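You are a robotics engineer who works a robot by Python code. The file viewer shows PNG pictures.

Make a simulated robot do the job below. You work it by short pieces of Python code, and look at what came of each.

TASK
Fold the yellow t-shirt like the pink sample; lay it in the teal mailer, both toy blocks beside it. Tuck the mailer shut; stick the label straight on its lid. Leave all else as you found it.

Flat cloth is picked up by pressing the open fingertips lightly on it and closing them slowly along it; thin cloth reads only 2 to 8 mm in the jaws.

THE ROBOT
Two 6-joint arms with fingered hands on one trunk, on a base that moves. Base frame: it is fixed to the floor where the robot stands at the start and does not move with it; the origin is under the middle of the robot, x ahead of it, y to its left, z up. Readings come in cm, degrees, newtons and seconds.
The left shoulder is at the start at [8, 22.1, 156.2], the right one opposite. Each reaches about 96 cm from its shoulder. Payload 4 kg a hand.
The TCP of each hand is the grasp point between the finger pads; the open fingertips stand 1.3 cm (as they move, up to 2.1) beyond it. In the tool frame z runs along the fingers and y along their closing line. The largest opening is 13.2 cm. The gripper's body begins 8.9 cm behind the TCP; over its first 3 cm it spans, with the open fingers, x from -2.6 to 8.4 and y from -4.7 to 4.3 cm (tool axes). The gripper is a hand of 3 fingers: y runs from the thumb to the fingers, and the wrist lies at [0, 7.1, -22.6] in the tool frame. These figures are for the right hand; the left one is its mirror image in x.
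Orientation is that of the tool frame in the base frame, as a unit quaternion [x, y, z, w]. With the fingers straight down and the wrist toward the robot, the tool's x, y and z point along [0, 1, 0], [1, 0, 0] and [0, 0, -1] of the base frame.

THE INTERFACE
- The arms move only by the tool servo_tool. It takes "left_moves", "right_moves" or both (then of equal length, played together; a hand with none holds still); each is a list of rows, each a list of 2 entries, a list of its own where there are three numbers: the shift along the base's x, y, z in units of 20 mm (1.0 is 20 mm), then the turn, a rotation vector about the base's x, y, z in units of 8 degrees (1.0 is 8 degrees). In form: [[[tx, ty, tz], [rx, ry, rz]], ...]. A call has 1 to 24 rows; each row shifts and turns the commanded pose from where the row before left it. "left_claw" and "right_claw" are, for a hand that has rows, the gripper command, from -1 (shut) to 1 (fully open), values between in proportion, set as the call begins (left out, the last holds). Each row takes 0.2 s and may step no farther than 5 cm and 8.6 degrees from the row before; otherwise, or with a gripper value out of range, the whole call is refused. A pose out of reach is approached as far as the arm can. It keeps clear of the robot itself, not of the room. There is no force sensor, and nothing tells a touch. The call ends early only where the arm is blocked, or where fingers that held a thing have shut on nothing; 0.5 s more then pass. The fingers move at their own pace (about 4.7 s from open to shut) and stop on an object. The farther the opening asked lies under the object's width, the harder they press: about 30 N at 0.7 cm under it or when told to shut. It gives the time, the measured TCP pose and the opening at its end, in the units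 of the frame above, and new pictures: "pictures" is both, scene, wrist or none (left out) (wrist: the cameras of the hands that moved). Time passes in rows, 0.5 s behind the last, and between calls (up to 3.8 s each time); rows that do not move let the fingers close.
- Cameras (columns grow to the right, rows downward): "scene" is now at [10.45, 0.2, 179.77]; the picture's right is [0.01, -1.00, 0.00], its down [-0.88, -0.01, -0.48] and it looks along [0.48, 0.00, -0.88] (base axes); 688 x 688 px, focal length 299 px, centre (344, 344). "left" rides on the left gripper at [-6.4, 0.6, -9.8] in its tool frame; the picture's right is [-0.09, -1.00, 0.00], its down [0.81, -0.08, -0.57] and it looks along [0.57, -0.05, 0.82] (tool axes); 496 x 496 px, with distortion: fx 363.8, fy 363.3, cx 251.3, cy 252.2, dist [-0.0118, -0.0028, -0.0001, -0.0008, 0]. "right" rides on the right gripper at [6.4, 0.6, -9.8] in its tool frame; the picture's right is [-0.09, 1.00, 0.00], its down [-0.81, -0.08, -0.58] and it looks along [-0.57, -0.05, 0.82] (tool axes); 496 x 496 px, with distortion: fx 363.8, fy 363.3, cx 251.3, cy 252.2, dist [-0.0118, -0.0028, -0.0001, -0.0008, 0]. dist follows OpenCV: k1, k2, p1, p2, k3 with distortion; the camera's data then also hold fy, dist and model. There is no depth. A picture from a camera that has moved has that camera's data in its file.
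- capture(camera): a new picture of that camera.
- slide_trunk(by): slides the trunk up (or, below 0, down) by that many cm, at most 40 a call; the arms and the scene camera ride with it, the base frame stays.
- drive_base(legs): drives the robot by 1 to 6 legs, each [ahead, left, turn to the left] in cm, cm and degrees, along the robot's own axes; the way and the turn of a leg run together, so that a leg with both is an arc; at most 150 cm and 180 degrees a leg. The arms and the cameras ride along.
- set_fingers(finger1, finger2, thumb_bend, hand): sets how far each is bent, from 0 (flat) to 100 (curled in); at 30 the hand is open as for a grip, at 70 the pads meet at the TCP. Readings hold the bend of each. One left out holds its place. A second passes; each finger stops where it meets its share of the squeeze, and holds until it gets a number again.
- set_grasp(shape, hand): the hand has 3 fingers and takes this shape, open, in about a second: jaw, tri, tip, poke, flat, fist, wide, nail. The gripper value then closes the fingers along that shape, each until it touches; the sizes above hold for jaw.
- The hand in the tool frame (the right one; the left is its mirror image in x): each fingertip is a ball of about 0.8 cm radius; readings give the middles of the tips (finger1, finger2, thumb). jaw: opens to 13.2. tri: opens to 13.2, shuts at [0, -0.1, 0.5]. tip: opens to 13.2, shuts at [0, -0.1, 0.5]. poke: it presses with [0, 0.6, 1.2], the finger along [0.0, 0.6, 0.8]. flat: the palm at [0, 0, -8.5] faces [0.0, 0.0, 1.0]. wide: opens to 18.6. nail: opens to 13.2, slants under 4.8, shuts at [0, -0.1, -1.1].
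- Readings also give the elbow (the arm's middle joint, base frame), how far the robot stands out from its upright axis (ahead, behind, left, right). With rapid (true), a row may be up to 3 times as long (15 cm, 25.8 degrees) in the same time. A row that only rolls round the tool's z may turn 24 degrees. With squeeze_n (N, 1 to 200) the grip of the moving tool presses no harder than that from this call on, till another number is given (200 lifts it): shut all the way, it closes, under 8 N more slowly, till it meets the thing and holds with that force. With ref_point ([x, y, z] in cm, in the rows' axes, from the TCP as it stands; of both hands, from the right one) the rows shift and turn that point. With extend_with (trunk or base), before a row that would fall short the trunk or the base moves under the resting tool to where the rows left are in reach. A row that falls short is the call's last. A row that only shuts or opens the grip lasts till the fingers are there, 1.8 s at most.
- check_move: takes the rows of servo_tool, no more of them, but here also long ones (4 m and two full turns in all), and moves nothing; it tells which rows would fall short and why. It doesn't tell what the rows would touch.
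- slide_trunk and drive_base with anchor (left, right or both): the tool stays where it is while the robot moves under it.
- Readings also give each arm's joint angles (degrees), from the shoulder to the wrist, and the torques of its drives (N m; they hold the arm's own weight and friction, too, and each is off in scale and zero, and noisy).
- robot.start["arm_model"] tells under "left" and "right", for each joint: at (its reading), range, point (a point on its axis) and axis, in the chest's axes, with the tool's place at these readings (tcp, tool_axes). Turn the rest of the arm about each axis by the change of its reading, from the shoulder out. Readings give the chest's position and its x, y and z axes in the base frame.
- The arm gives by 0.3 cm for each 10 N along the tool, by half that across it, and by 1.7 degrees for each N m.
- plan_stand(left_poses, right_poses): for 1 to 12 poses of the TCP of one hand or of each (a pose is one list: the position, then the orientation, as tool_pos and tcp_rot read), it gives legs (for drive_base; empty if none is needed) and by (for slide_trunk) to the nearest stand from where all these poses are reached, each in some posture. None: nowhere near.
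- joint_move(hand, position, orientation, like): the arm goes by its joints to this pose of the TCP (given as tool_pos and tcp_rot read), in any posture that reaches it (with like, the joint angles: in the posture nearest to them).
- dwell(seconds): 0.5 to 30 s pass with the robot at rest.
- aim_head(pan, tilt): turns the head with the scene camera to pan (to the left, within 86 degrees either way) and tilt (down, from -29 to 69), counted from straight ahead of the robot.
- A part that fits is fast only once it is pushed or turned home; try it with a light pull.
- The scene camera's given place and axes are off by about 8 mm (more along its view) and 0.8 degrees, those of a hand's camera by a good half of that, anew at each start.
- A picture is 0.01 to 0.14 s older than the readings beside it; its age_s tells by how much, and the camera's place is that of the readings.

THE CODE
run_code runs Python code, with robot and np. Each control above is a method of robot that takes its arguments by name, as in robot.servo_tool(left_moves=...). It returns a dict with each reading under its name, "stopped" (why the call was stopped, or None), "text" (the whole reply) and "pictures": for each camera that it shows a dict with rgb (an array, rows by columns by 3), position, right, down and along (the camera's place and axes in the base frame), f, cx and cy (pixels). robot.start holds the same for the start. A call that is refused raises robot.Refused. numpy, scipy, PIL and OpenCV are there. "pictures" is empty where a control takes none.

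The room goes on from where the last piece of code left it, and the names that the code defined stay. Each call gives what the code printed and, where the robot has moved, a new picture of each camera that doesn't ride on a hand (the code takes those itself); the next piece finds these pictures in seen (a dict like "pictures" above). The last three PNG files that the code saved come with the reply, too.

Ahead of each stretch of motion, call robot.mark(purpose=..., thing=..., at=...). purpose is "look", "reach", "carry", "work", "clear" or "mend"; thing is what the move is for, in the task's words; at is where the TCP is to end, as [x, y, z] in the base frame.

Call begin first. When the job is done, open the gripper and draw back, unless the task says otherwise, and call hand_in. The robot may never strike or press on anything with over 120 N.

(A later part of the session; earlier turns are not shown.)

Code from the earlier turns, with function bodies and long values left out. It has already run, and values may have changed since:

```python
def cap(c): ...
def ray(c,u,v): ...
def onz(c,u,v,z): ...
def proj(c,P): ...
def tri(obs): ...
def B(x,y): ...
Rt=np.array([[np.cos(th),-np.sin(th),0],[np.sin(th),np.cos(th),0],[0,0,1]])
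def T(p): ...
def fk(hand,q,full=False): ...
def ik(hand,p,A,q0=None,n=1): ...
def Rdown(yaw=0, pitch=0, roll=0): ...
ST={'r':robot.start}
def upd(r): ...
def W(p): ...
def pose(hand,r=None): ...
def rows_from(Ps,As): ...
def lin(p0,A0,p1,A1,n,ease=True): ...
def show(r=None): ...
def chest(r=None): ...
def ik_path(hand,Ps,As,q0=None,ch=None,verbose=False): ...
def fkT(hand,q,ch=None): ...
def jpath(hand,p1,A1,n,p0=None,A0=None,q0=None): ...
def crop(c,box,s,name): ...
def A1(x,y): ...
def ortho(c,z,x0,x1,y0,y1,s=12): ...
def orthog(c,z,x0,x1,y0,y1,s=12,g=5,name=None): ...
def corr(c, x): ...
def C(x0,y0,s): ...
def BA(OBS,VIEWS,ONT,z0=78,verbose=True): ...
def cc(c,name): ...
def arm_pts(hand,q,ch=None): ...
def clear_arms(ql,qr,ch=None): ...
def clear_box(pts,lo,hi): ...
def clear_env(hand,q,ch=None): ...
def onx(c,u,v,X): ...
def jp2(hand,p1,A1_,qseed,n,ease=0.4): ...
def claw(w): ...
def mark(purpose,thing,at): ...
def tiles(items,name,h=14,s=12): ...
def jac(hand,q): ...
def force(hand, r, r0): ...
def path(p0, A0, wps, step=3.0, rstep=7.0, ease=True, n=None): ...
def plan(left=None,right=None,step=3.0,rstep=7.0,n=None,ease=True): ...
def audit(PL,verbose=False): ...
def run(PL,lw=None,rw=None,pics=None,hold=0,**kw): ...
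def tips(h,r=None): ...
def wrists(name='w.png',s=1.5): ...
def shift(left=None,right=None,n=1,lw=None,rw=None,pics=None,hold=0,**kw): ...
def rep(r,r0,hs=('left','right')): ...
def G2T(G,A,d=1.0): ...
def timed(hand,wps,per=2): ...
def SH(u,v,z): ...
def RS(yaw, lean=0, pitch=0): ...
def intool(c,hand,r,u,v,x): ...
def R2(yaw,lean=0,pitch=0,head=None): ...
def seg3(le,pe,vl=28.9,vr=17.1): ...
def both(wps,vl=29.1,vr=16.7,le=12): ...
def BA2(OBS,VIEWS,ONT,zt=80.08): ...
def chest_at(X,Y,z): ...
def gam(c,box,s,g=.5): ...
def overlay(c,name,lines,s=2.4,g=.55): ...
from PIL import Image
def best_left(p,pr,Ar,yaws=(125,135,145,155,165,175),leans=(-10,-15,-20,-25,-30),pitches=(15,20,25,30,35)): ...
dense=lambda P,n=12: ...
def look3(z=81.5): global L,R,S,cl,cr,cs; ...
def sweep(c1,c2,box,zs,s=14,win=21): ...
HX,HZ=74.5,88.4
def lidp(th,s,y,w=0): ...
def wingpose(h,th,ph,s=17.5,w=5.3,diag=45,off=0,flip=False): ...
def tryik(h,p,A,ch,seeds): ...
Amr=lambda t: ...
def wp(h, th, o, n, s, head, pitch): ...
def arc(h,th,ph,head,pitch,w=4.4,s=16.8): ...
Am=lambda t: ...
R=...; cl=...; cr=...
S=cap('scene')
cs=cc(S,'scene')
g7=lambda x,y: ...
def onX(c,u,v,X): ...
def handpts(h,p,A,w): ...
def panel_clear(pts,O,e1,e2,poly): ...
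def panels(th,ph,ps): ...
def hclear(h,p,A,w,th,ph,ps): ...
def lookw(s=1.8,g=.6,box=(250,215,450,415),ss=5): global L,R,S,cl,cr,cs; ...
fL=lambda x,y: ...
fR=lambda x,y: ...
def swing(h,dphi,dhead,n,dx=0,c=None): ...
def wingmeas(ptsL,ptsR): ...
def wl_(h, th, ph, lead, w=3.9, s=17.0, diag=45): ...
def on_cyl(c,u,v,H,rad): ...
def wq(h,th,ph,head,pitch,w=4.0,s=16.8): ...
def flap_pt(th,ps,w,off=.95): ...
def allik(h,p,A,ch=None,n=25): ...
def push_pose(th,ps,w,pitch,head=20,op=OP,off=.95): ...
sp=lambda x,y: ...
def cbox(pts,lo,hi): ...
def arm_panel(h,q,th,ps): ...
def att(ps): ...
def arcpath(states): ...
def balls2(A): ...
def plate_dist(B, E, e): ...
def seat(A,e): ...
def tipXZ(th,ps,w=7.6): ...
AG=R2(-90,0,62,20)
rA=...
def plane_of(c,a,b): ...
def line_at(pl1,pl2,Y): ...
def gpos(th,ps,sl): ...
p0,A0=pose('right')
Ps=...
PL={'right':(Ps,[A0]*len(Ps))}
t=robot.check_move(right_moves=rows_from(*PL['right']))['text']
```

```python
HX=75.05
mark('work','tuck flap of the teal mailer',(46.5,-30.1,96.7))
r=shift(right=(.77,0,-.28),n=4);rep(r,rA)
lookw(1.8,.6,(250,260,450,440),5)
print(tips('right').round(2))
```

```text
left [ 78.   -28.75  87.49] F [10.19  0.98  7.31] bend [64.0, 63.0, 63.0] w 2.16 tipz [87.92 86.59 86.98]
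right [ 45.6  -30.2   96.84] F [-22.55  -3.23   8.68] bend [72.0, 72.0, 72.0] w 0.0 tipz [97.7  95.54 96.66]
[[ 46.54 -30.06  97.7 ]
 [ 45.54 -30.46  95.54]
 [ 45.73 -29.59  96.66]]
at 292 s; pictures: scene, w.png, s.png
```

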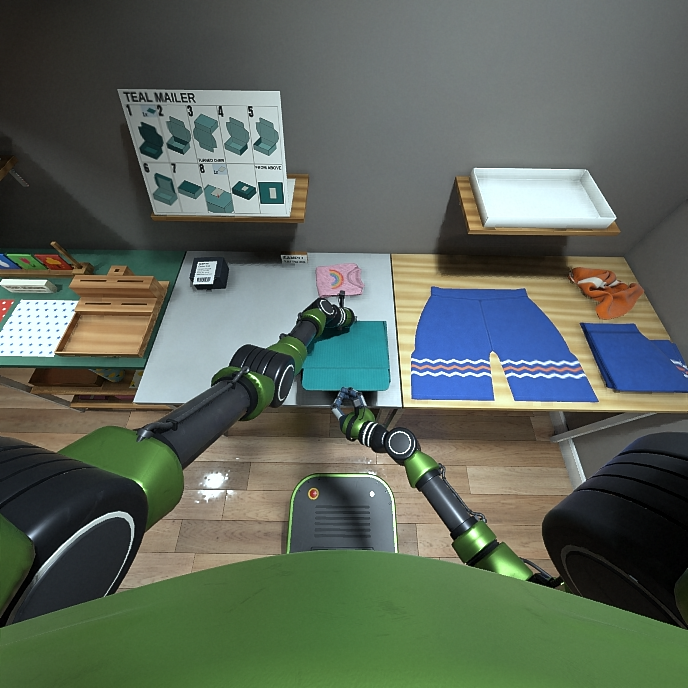

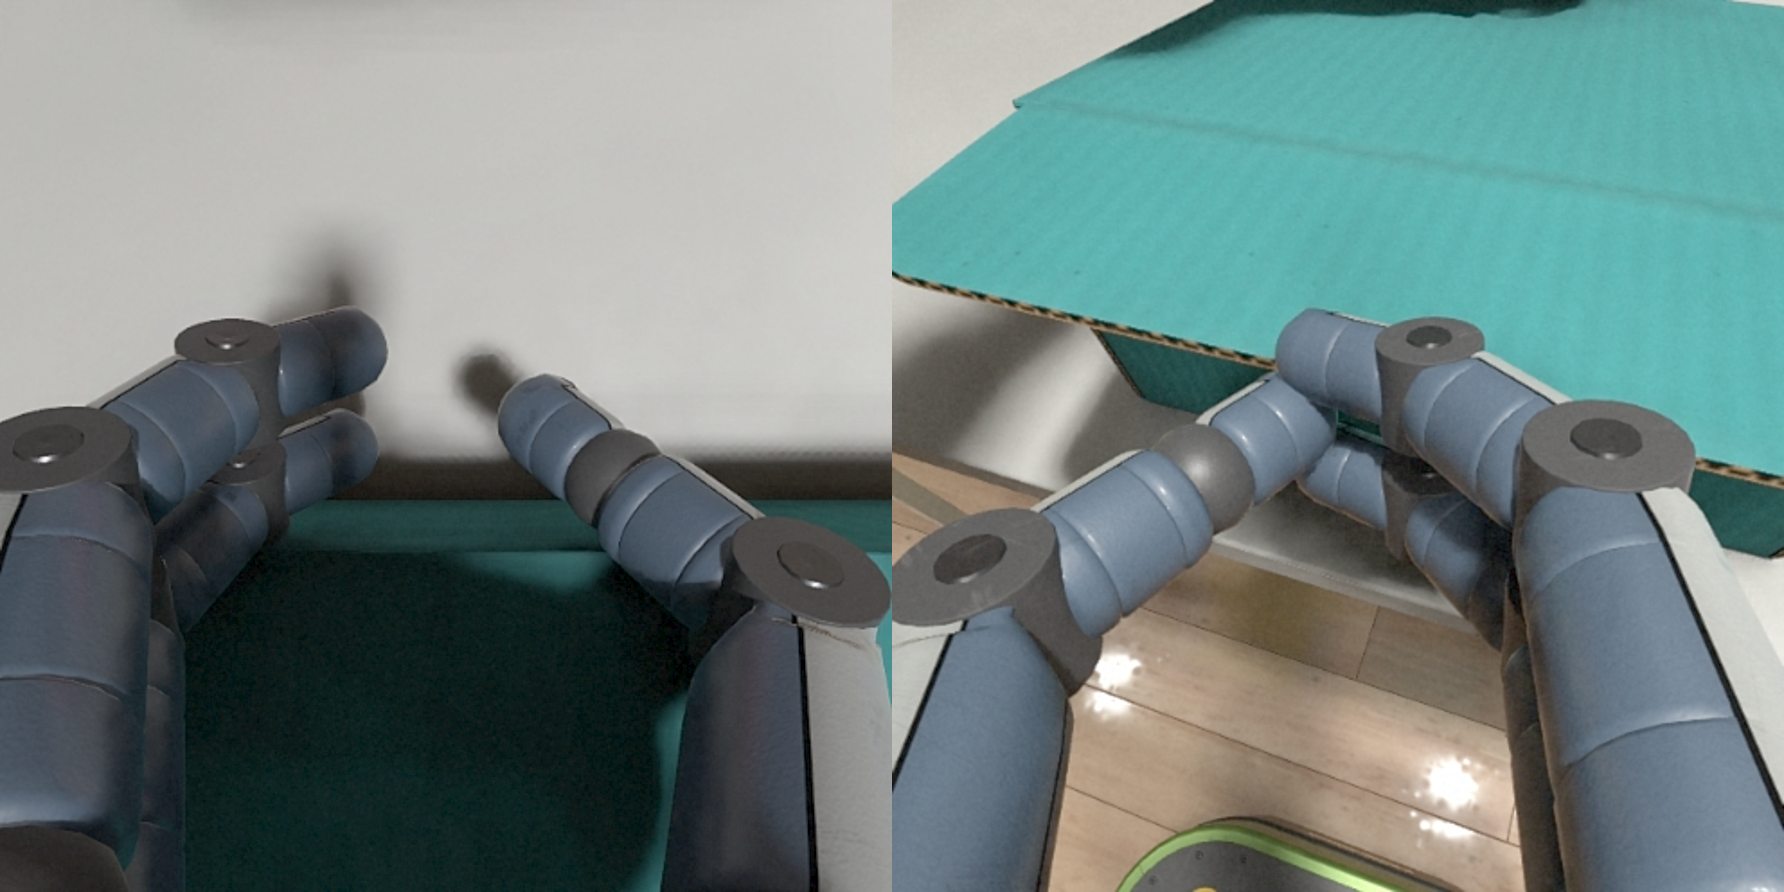

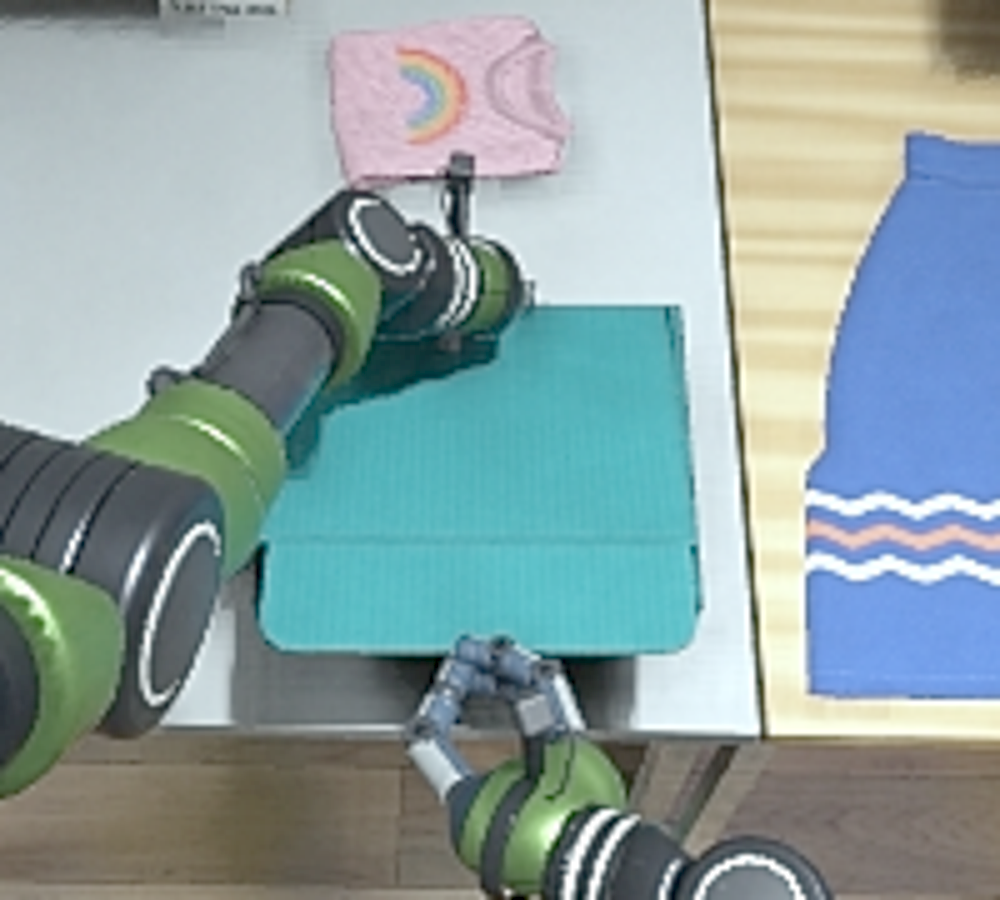

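```python
mark('work','tuck flap of the teal mailer',(45.9,-30.1,94.5))
r=shift(right=(-.56,0,-2.2),n=4);rep(r,rA)
lookw(1.8,.6,(250,260,450,440),5)
print(tips('right').round(2));show()
```

```text
left [ 78.02 -28.78  87.5 ] F [9.02 0.35 7.96] bend [64.0, 63.0, 63.0] w 2.2 tipz [87.92 86.68 87.  ]
right [ 45.17 -30.21  94.58] F [-19.27  -3.51   7.2 ] bend [73.0, 72.0, 72.0] w 0.0 tipz [95.44 93.28 94.4 ]
[[ 46.11 -30.06  95.44]
 [ 45.12 -30.47  93.28]
 [ 45.3  -29.6   94.4 ]]
t 293.6 base [  7.06 -30.27] 25.1 chest z 155.18
left [ 78.02 -28.78  87.5 ] z [ 0.56  0.05 -0.83] y [0.08 0.99 0.11] w 2.2 q [-16.0, 35.1, 0.0, 26.5, 52.0, -36.8, 51.1]
right [ 45.17 -30.21  94.58] z [ 0.82  0.31 -0.47] y [ 0.35 -0.94 -0.  ] w 0.0 q [-31.4, -28.5, 0.0, 98.9, 81.0, -30.7, 16.4]
at 294 s; pictures: scene, w.png, s.png
```

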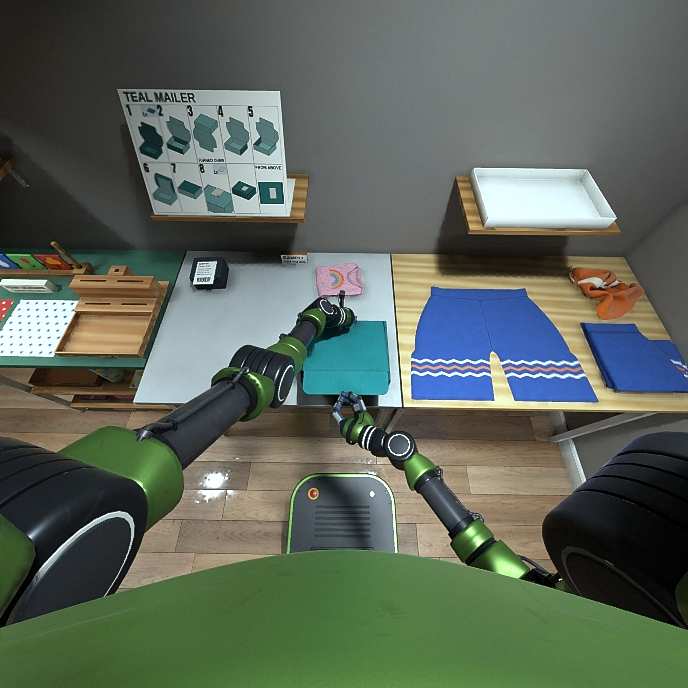

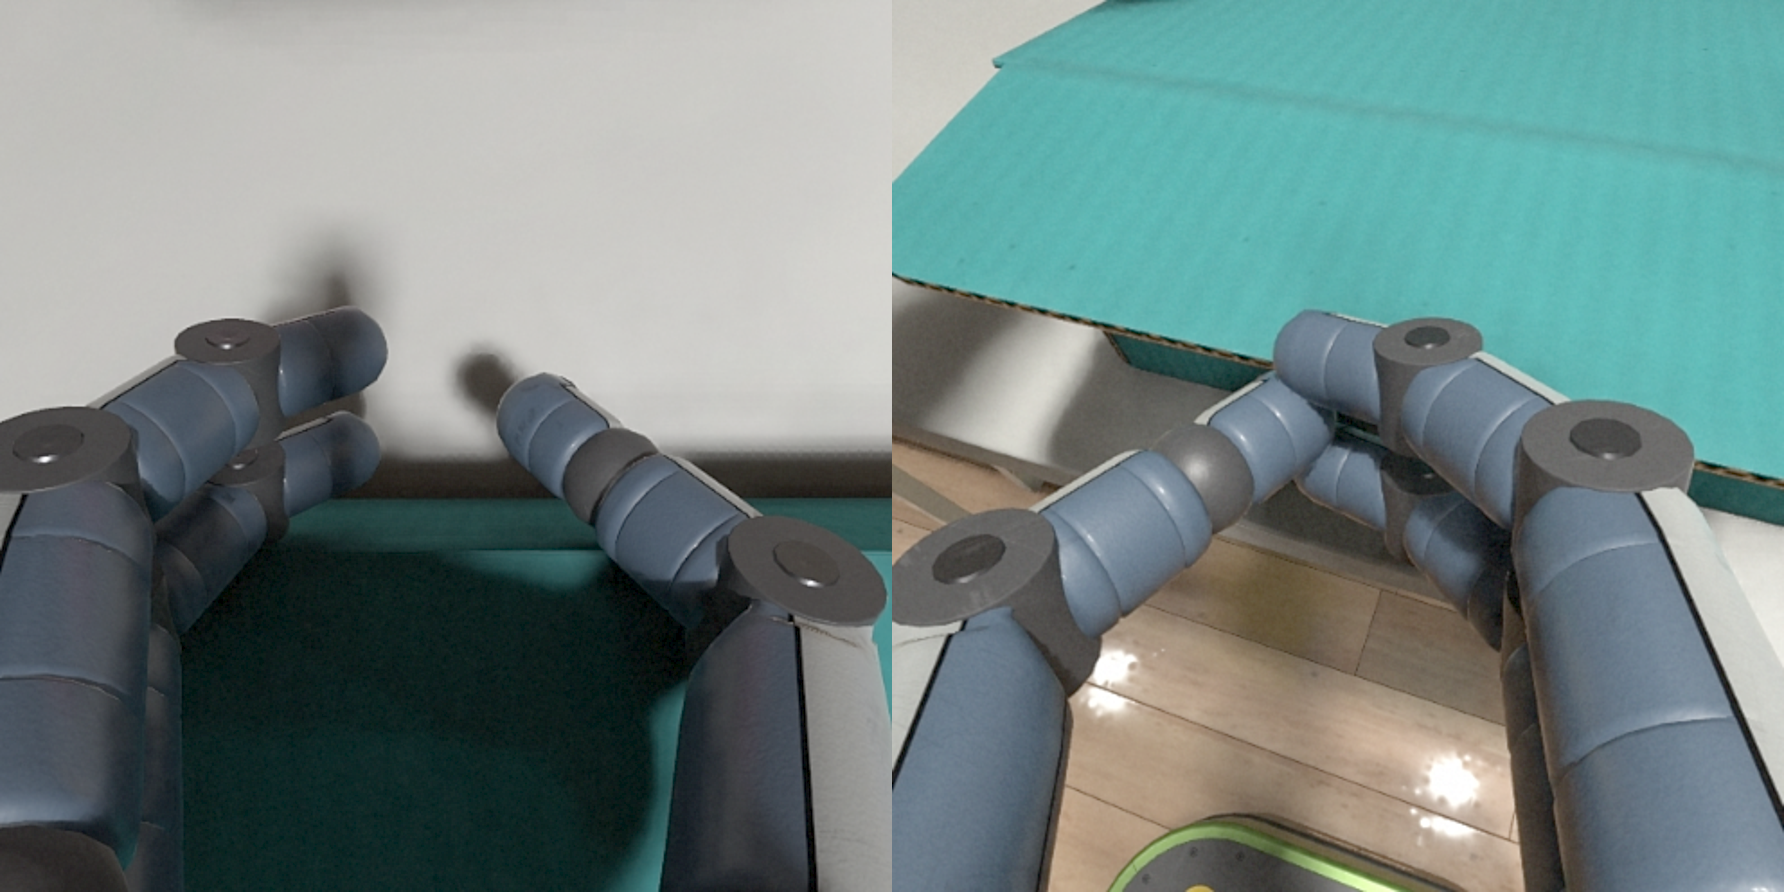

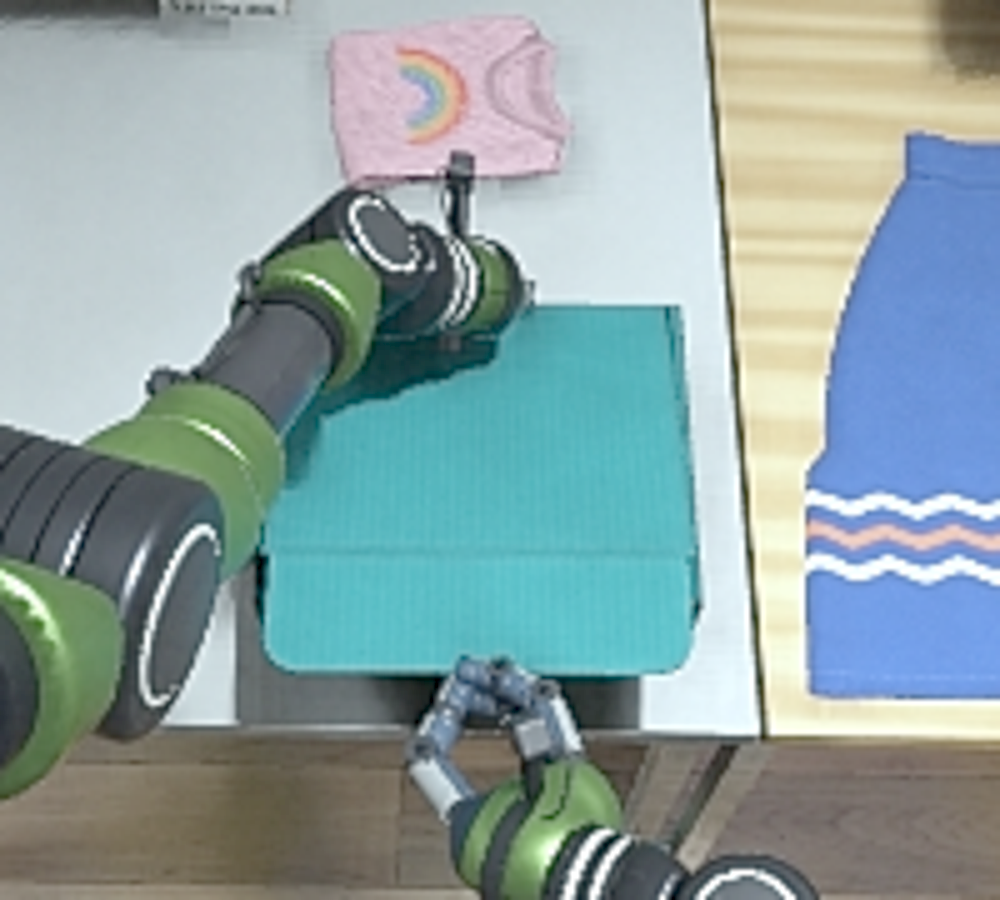

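```python
def state(H0,cpts,epts,Ls=22.3,Lf=7.6):
    C_=np.mean([on_cyl(cr,*fR(x,y),np.array([H0,88.4]),Ls)[0] for x,y in cpts],axis=0)
    th=np.degrees(np.arctan2(C_[2]-88.4,H0-C_[0]))
    E_=np.mean([on_cyl(cr,*fR(x,y),C_[[0,2]],Lf)[0] for x,y in epts],axis=0)
    e=np.degrees(np.arctan2(C_[2]-E_[2],C_[0]-E_[0]))
    print('crease',C_.round(2),'theta',th.round(1),'edge',E_.round(2),'e',e.round(1),'psi',(th+e).round(1))
print('hinge from left cam',[T(onz(cl,*fL(x,y),88.35)).round(2) for x,y in [(290,548),(450,550),(590,550)]])
for H0 in (75.4,75.55):
    c=[on_cyl(cr,*fR(x,y),np.array([H0,88.4]),22.3) for x,y in [(993,62),(1270,100),(1500,130),(1770,167)]]
    print([(a.round(2).tolist(),round(b,1)) for a,b in c])
    print([(a.round(2).tolist(),round(b,1)) for a,b in [on_cyl(cs,*sp(x,y),np.array([H0,88.4]),22.3) for x,y in [(300,551),(690,552)]]])
Et=pose('right')[0]+[1.22,0,0.0]
print('edge guess',Et, [onX(cr,*fR(x,y),Et[0]).round(2) for x,y in [(1090,322),(1265,360),(1740,468)]])
```

```text
hinge from left cam [array([ 75.82, -25.96,  88.35]), array([ 75.8 , -28.84,  88.35]), array([ 75.81, -31.3 ,  88.35])]
[([53.89, -17.68, 94.3], np.float64(15.3)), ([53.88, -25.95, 94.25], np.float64(15.2)), ([53.89, -31.68, 94.27], np.float64(15.3)), ([53.89, -37.44, 94.3], np.float64(15.3))]
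[([53.87, -19.94, 94.23], np.float64(15.1)), ([53.89, -43.7, 94.3], np.float64(15.3))]
[([54.02, -17.54, 94.2], np.float64(15.1)), ([54.0, -25.88, 94.15], np.float64(14.9)), ([54.01, -31.66, 94.18], np.float64(15.0)), ([54.02, -37.48, 94.21], np.float64(15.1))]
[([53.97, -19.91, 94.01], np.float64(14.6)), ([53.99, -43.73, 94.08], np.float64(14.8))]
edge guess [ 46.39 -30.21  94.58] [array([ 46.39, -24.88,  94.38]), array([ 46.39, -28.75,  94.44]), array([ 46.39, -37.19,  94.43])]
at 294 s; pictures: none, as the robot has not moved
```

```python
HX=75.3
def gpos(th,ps,sl):
    e=ps-th
    o=np.array([np.interp(e,[-2,10,20,30,40,45],[1.1,1.0,.92,.88,.8,.72]),np.interp(e,[-2,10,20,30,40,45],[-.05,-.02,-.02,-.15,-.45,-.7])])
    t_=tipXZ(th,ps)-o+[sl,0];return np.array([t_[0],-30.15,t_[1]])
cmd=np.array([45.97,-30.1,94.52])
print(gpos(15.3,14,.8))
Ps=[cmd]+[gpos(*s) for s in [(17,21,.8),(19,29,.8),(21,37,.75),(23,45,.7),(24.5,53,.65),(25.5,60,.6),(26,66,.55),(26,71,.5)]]
print(np.array(Ps).round(2))
PL={'right':(Ps,[AG]*len(Ps))}
t=robot.check_move(right_moves=rows_from(*PL['right']))['text'];print(t[:60])
if t.startswith('every row'):
    mark('work','tuck flap of the teal mailer',Ps[-1])
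    r=run(PL);rep(r,rA);cmd=Ps[-1]
    lookw(1.8,.6,(250,260,450,440),5)
    print(tips('right').round(2))
```

```text
[ 45.99 -30.15  94.48]
[[ 45.97 -30.1   94.52]
 [ 46.24 -30.15  94.4 ]
 [ 46.62 -30.15  94.33]
 [ 47.07 -30.15  94.28]
 [ 47.61 -30.15  94.27]
 [ 48.18 -30.15  94.11]
 [ 48.76 -30.15  93.94]
 [ 49.27 -30.15  93.7 ]
 [ 49.75 -30.15  93.46]]
every row is in reach
right fingertips at the last pose, as 
left [ 77.98 -28.82  87.54] F [-0.69  3.67 18.62] bend [64.0, 63.0, 64.0] w 2.16 tipz [87.97 86.73 87.04]
right [ 49.44 -30.19  93.47] F [-10.06  -6.66   5.47] bend [73.0, 72.0, 70.0] w 0.0 tipz [94.29 92.17 93.29]
[[ 50.32 -29.96  94.29]
 [ 49.38 -30.44  92.17]
 [ 49.58 -29.57  93.29]]
at 296 s; pictures: scene, w.png, s.png
```

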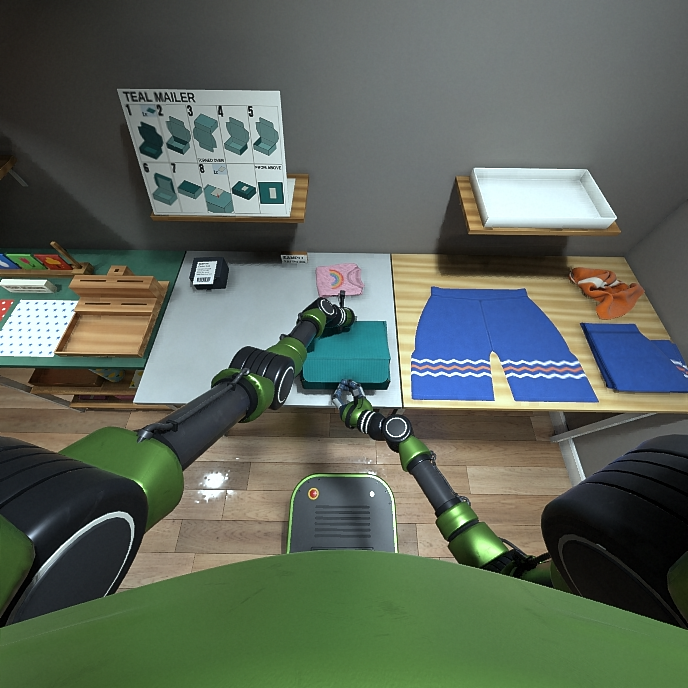

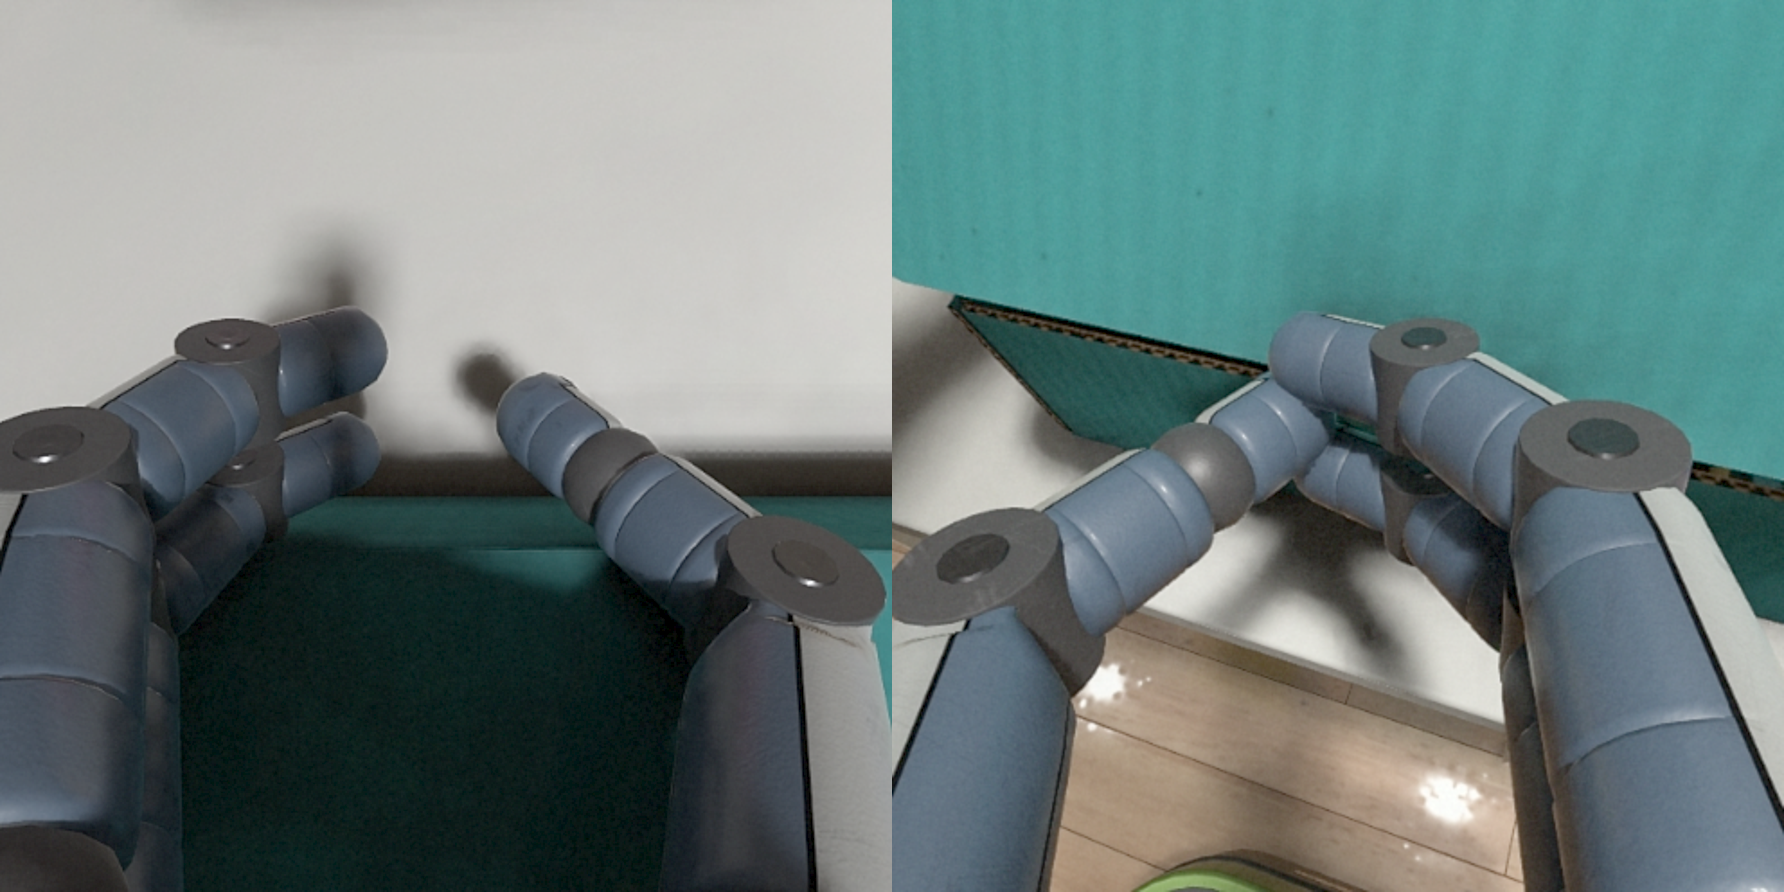

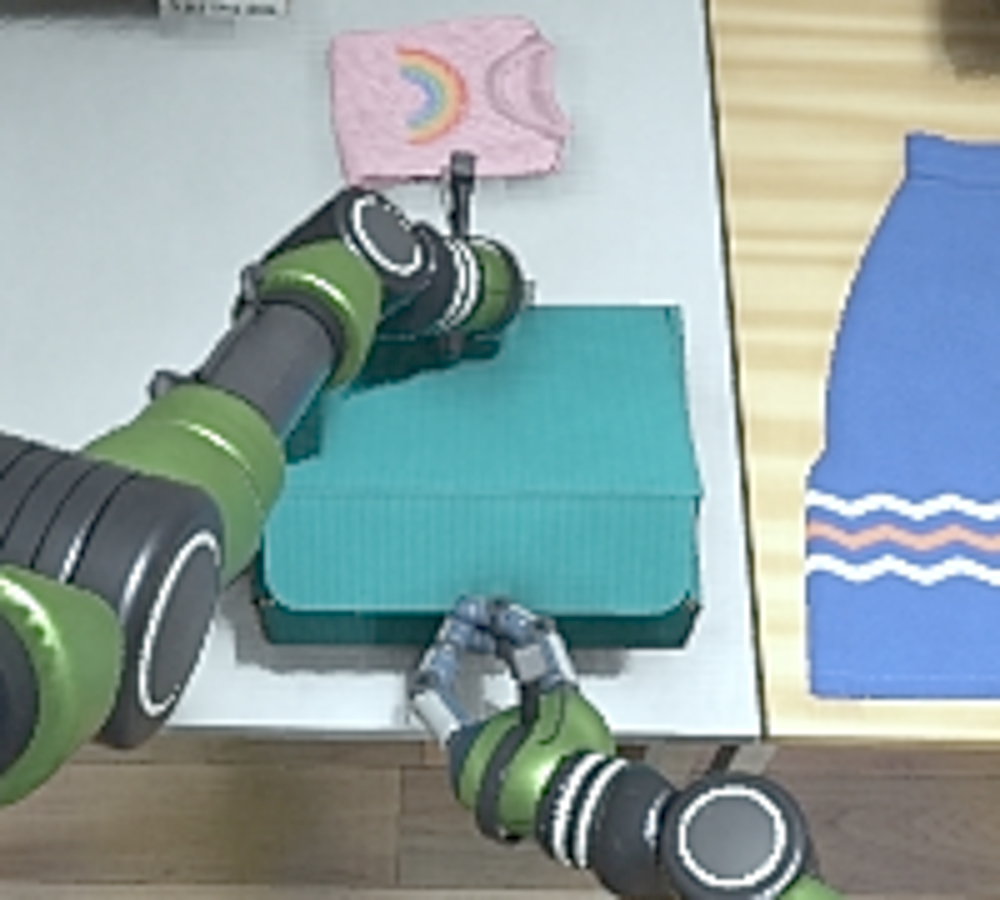

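```python
print([(a.round(2).tolist(),round(b,1)) for a,b in [on_cyl(cs,*sp(x,y),np.array([75.45,88.4]),22.35) for x,y in [(300,493),(690,494)]]])
print('rim (right cam)',[T(onz(cr,*fR(x,y),88.25)).round(2) for x,y in [(962,303),(1100,338),(1240,374),(1770,490)]])
print('front bottom',[T(onz(cr,*fR(x,y),80.1)).round(2) for x,y in [(1072,434),(1150,456),(1770,614)]],[T(onz(cs,*sp(x,y),80.1)).round(2) for x,y in [(268,644),(686,646)]])
print('edge',[line_at(plane_of(cr,fR(930,285),fR(1740,466)),plane_of(cs,sp(320,609),sp(650,612)),Y) for Y in (-20,-30)])
for X in (50.2,50.4,50.6): print([onX(cr,*fR(x,y),X).round(2) for x,y in [(1090,328),(1260,368),(1740,466)]],onX(cs,*sp(430,610),X).round(2))
Image.fromarray(gam(R,(120,150,300,310),6,.6)).save('z.png')
Image.fromarray(gam(R,(0,130,130,260),7,.6)).save('z2.png')
```

```text
[([55.65, -20.29, 98.77], np.float64(27.7)), ([55.68, -43.21, 98.82], np.float64(27.8))]
rim (right cam) [array([ 53.46, -16.25,  88.25]), array([ 53.29, -21.36,  88.25]), array([ 53.13, -25.98,  88.25]), array([ 53.21, -39.87,  88.25])]
front bottom [array([ 53.14, -16.18,  80.1 ]), array([ 53.06, -19.95,  80.1 ]), array([ 53.15, -43.62,  80.1 ])] [array([ 53.01, -16.35,  80.1 ]), array([ 53.01, -45.18,  80.1 ])]
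edge [array([50.13, 94.31]), array([50.13, 94.2 ])]
[array([ 50.2 , -25.42,  93.87]), array([ 50.2 , -28.9 ,  93.77]), array([ 50.2 , -36.89,  94.  ])] [ 50.2  -27.92  94.04]
[array([ 50.4 , -25.15,  93.53]), array([ 50.4 , -28.75,  93.43]), array([ 50.4 , -37.03,  93.67])] [ 50.4  -27.9   93.52]
[array([ 50.6 , -24.88,  93.2 ]), array([ 50.6 , -28.6 ,  93.09]), array([ 50.6 , -37.16,  93.34])] [ 50.6  -27.88  93.  ]
at 296 s; pictures: z.png, z2.png
```

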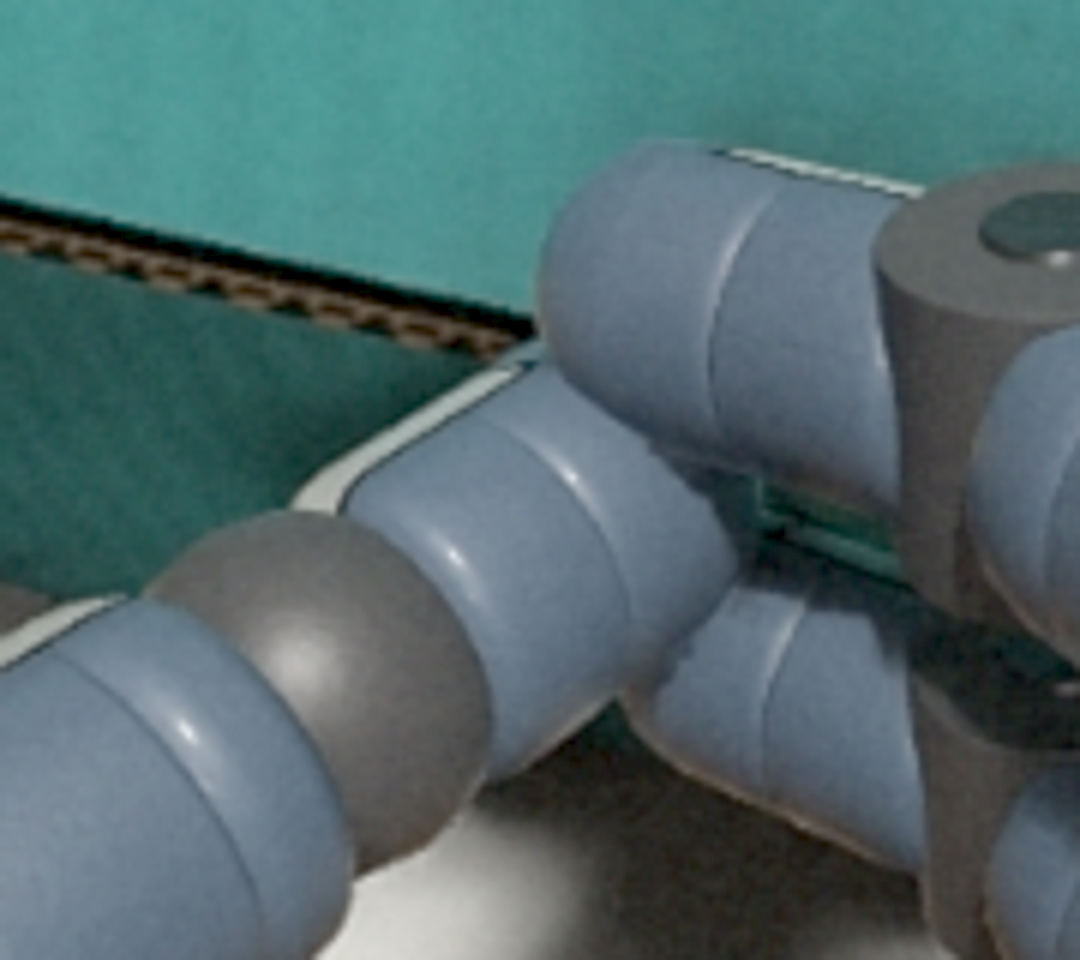

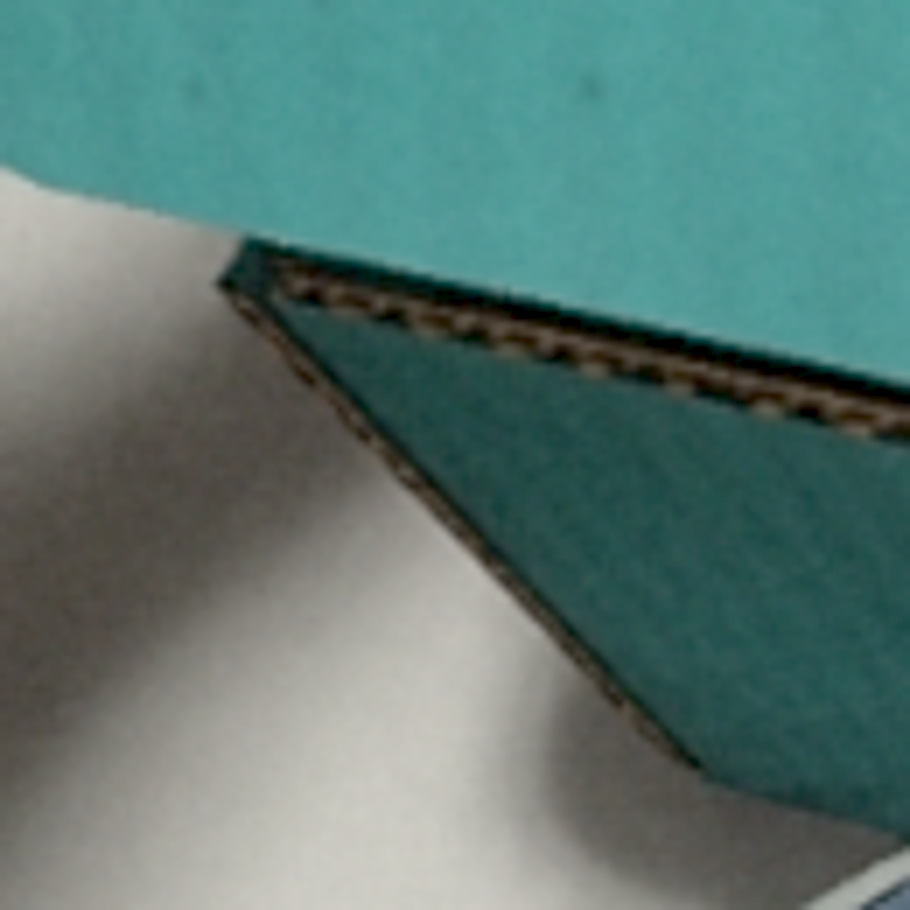

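```python
HX=75.45;LL=22.35;LF=7.55
def solve_edge(E):
    best=min(np.arange(5,40,.02),key=lambda th:abs(np.hypot(HX-LL*np.cos(np.radians(th))-E[0],HZ+LL*np.sin(np.radians(th))-E[1])-LF))
    c=np.array([HX-LL*np.cos(np.radians(best)),HZ+LL*np.sin(np.radians(best))]);e=np.degrees(np.arctan2(c[1]-E[1],c[0]-E[0]));return best,e
F1=np.array(ST['r']['right_fingertips'][0]);print(F1)
def f1pose(E,pitch,head,sl=.3):
    th,e=solve_edge(E);s=.6+.8*np.radians(e-46.7+62-pitch);er=np.radians(e)
    c=np.array(E)-.8*np.array([np.sin(er),-np.cos(er)])+s*np.array([np.cos(er),np.sin(er)])
    A=R2(-90,0,pitch,head);p=np.array([c[0]+sl,-29.97,c[1]])-A@F1
    return p,A,th,e,s
print(f1pose((50.47,93.3),62,20)[0].round(2),cmd.round(2),f1pose((50.47,93.3),62,20)[2:])
Ps=[cmd];As=[AG]
for E,pt,hd in [((50.95,92.8),61,20),((51.5,92.2),58,19.5),((52.1,91.5),55,19),((52.7,90.75),51,18.5),((53.25,90.0),48,18),((53.75,89.3),46,17.5)]:
    p,A,th,e,s=f1pose(E,pt,hd);Ps.append(p);As.append(A);print(p.round(2),round(th,1),round(th+e,1),round(s,2),(np.array(ST['r']['right_fingertips'])@A.T+p)[:,[0,2]].round(2).tolist())
PL={'right':(Ps,As)}
audit(PL)
t=robot.check_move(right_moves=rows_from(*PL['right']))['text'];print(t[:60])
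if t.startswith('every row'):
    mark('work','tuck flap of the teal mailer',Ps[-1])
    r=run(PL);rep(r,rA);cmd=Ps[-1];cmdA=As[-1]
    lookw(1.8,.6,(250,260,450,440),5)
    print(tips('right').round(2))
```

```text
[1.15 0.09 0.41]
[ 49.72 -30.19  93.46] [ 49.75 -30.15  93.46] (np.float64(27.679999999999517), np.float64(46.58090102067598), np.float64(0.5983370645400249))
[ 50.15 -30.2   93.03] 27.5 79.2 0.68 [[51.05, 93.83], [50.08, 91.73], [50.29, 92.84]]
[ 50.63 -30.2   92.55] 27.1 84.6 0.81 [[51.56, 93.31], [50.49, 91.27], [50.75, 92.35]]
[ 51.12 -30.21  91.99] 26.3 90.3 0.94 [[52.09, 92.7], [50.92, 90.72], [51.24, 91.77]]
[ 51.59 -30.22  91.41] 25.1 95.7 1.09 [[52.61, 92.04], [51.3, 90.16], [51.7, 91.17]]
[ 52.   -30.22  90.79] 23.6 100.4 1.22 [[53.05, 91.37], [51.64, 89.56], [52.1, 90.53]]
[ 52.36 -30.21  90.17] 22.0 104.6 1.32 [[53.43, 90.72], [51.96, 88.96], [52.46, 89.91]]
right n 6 ikerr 0.0 qend [-24. -15.   0.  90.  58. -43.  46.] maxdq 8.0 env {'wallL': 11.1, 'wallR': 9.2, 'wallF': 0.2, 'wallB': 19.6, 'shelf': 46.0}
arms 10.6
every row is in reach
right fingertips at the last pose, as 
left [ 77.95 -28.79  87.51] F [ 0.74  2.8  15.66] bend [64.0, 63.0, 63.0] w 2.28 tipz [87.94 86.7  87.  ]
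right [ 52.12 -30.18  90.29] F [-13.71  -8.79  10.91] bend [73.0, 72.0, 72.0] w 0.0 tipz [90.83 89.18 90.08]
[[ 53.2  -29.94  90.83]
 [ 51.64 -30.66  89.18]
 [ 52.18 -29.56  90.08]]
at 298 s; pictures: scene, w.png, s.png
```

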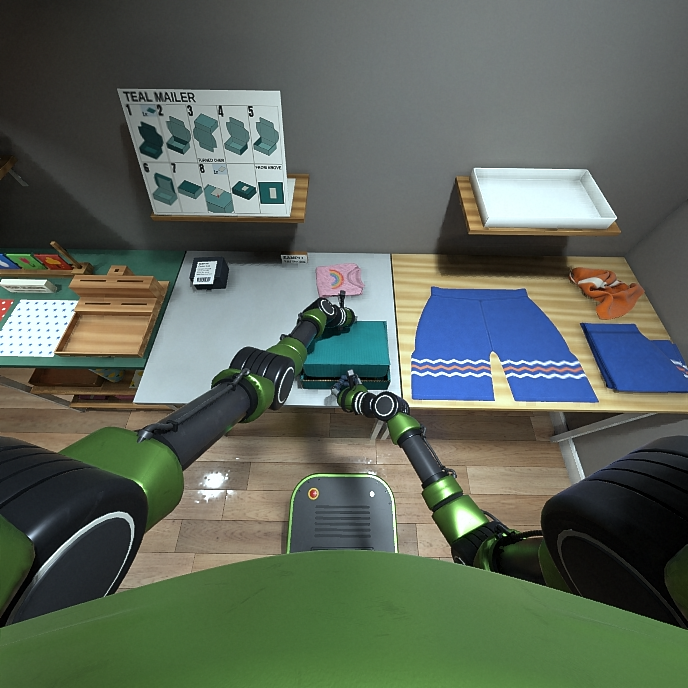

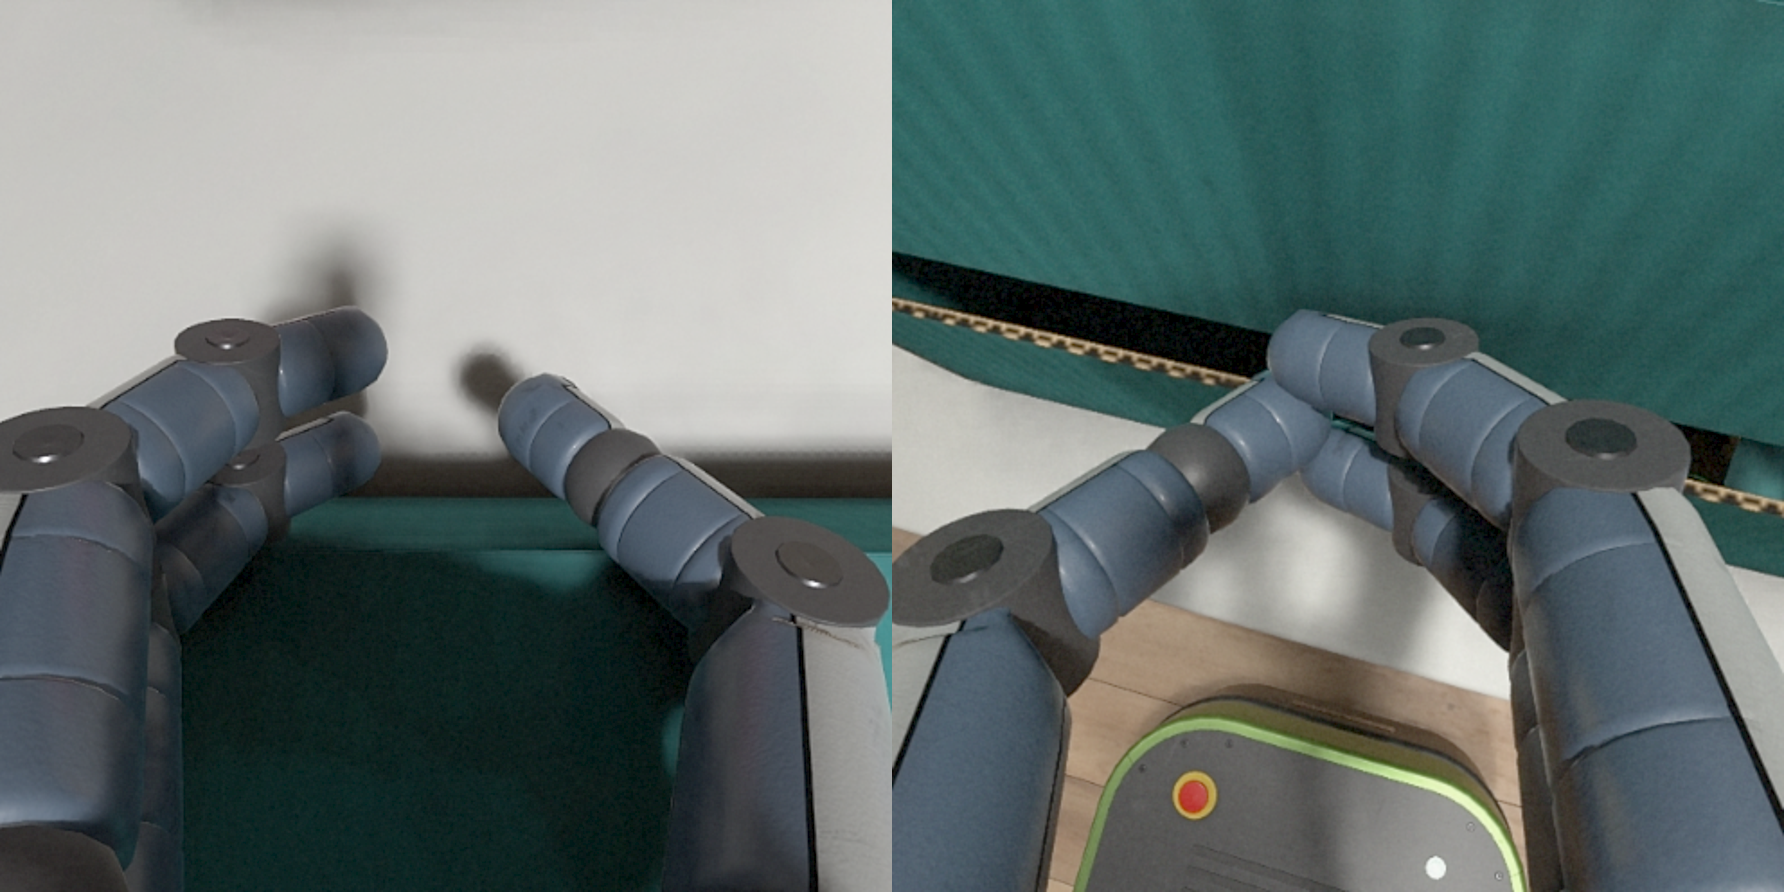

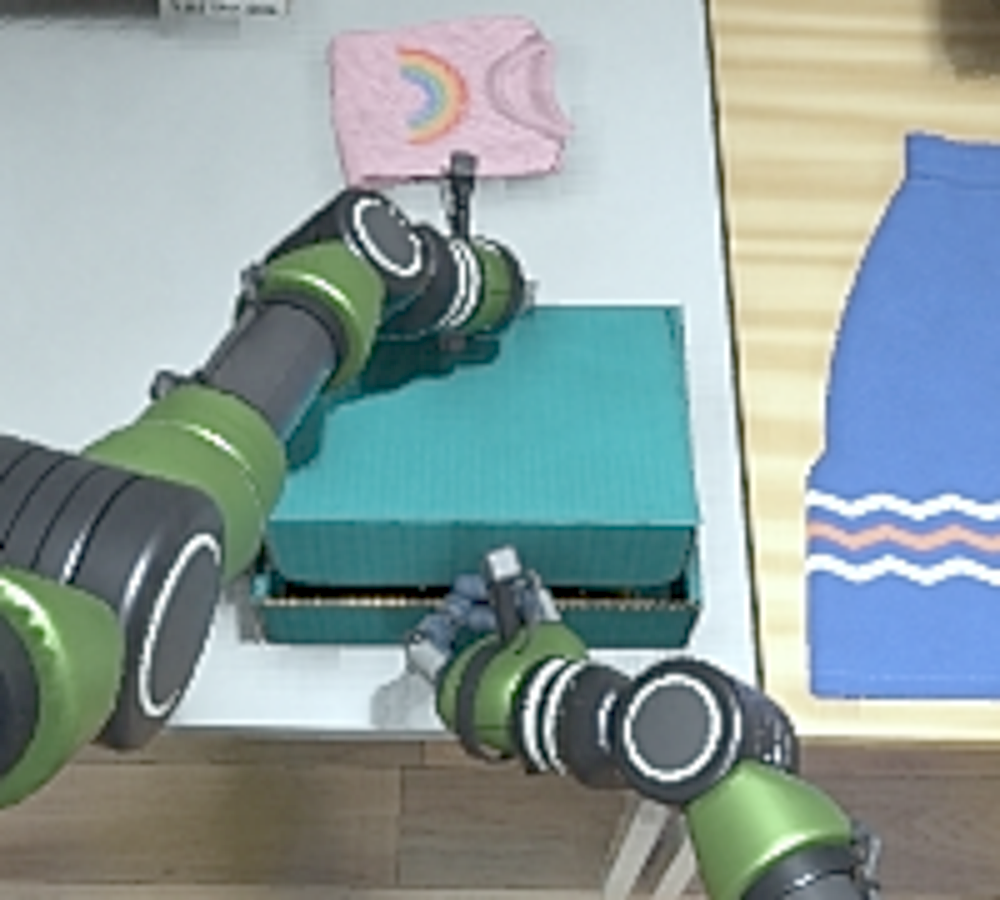

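```python
print('crease',[(a.round(2).tolist(),round(b,1)) for a,b in [on_cyl(cs,*sp(x,y),np.array([75.45,88.4]),22.35) for x,y in [(272,519),(697,524)]]])
print('rim',[T(onz(cr,*fR(x,y),88.25)).round(2) for x,y in [(900,303),(1100,352),(1230,380),(1700,492),(1780,510)]],[T(onz(cs,*sp(x,y),88.25)).round(2) for x,y in [(300,602),(650,604)]])
print('edge',[line_at(plane_of(cr,fR(900,253),fR(1730,435)),plane_of(cs,sp(320,585),sp(650,589)),Y) for Y in (-22,-30,-38)])
for X in (53.7,53.85,54.0): print([onX(cr,*fR(x,y),X).round(2) for x,y in [(900,253),(1260,333),(1730,435)]],[onX(cs,*sp(x,y),X).round(2) for x,y in [(320,585),(650,589)]])
Image.fromarray(gam(S,(295,355,395,395),12,.6)).save('z.png')
```

```text
crease [([54.8, -18.46, 96.95], np.float64(22.5)), ([54.71, -43.81, 96.72], np.float64(21.9))]
rim [array([ 53.25, -19.77,  88.25]), array([ 53.14, -24.77,  88.25]), array([ 53.16, -27.76,  88.25]), array([ 53.01, -37.54,  88.25]), array([ 53.01, -39.07,  88.25])] [array([ 52.93, -19.36,  88.25]), array([ 52.91, -41.8 ,  88.25])]
edge [array([55.93, 83.7 ]), array([55.9 , 83.61]), array([55.88, 83.52])]
[array([ 53.7 , -21.33,  90.34]), array([ 53.7 , -28.67,  90.09]), array([ 53.7 , -37.17,  90.  ])] [array([ 53.7 , -20.69,  89.27]), array([ 53.7 , -41.78,  88.85])]
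[array([ 53.85, -20.9 ,  89.9 ]), array([ 53.85, -28.54,  89.64]), array([ 53.85, -37.37,  89.55])] [array([ 53.85, -20.65,  88.89]), array([ 53.85, -41.83,  88.47])]
[array([ 54.  , -20.48,  89.46]), array([ 54.  , -28.4 ,  89.19]), array([ 54.  , -37.56,  89.1 ])] [array([ 54.  , -20.61,  88.52]), array([ 54.  , -41.88,  88.1 ])]
at 298 s; pictures: z.png
```

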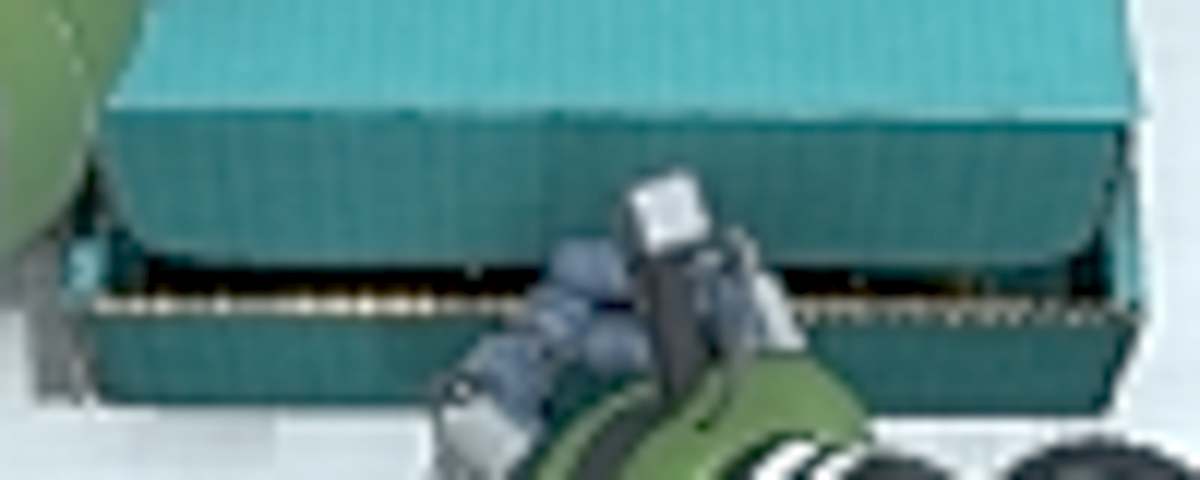

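```python
r0=ST['r']
mark('work','tuck flap of the teal mailer',cmd+[-.35,0,-1.9])
r=shift(right=(-.35,0,-1.9),n=3);rep(r,r0);cmd=cmd+[-.35,0,-1.9]
lookw(1.8,.6,(250,260,450,440),5)
print(tips('right').round(2),cmd)
Image.fromarray(gam(S,(295,355,395,395),12,.6)).save('z.png')
```

```text
left [ 77.89 -28.81  87.51] F [-0.99  0.39  0.51] bend [64.0, 63.0, 63.0] w 2.24 tipz [87.94 86.7  87.  ]
right [ 51.78 -30.18  88.47] F [-0.61 -2.98  2.59] bend [73.0, 72.0, 72.0] w 0.0 tipz [88.99 87.36 88.26]
[[ 52.92 -29.95  88.99]
 [ 51.36 -30.56  87.36]
 [ 51.82 -29.69  88.26]] [ 52.01 -30.21  88.27]
at 299 s; pictures: scene, w.png, s.png, z.png
```

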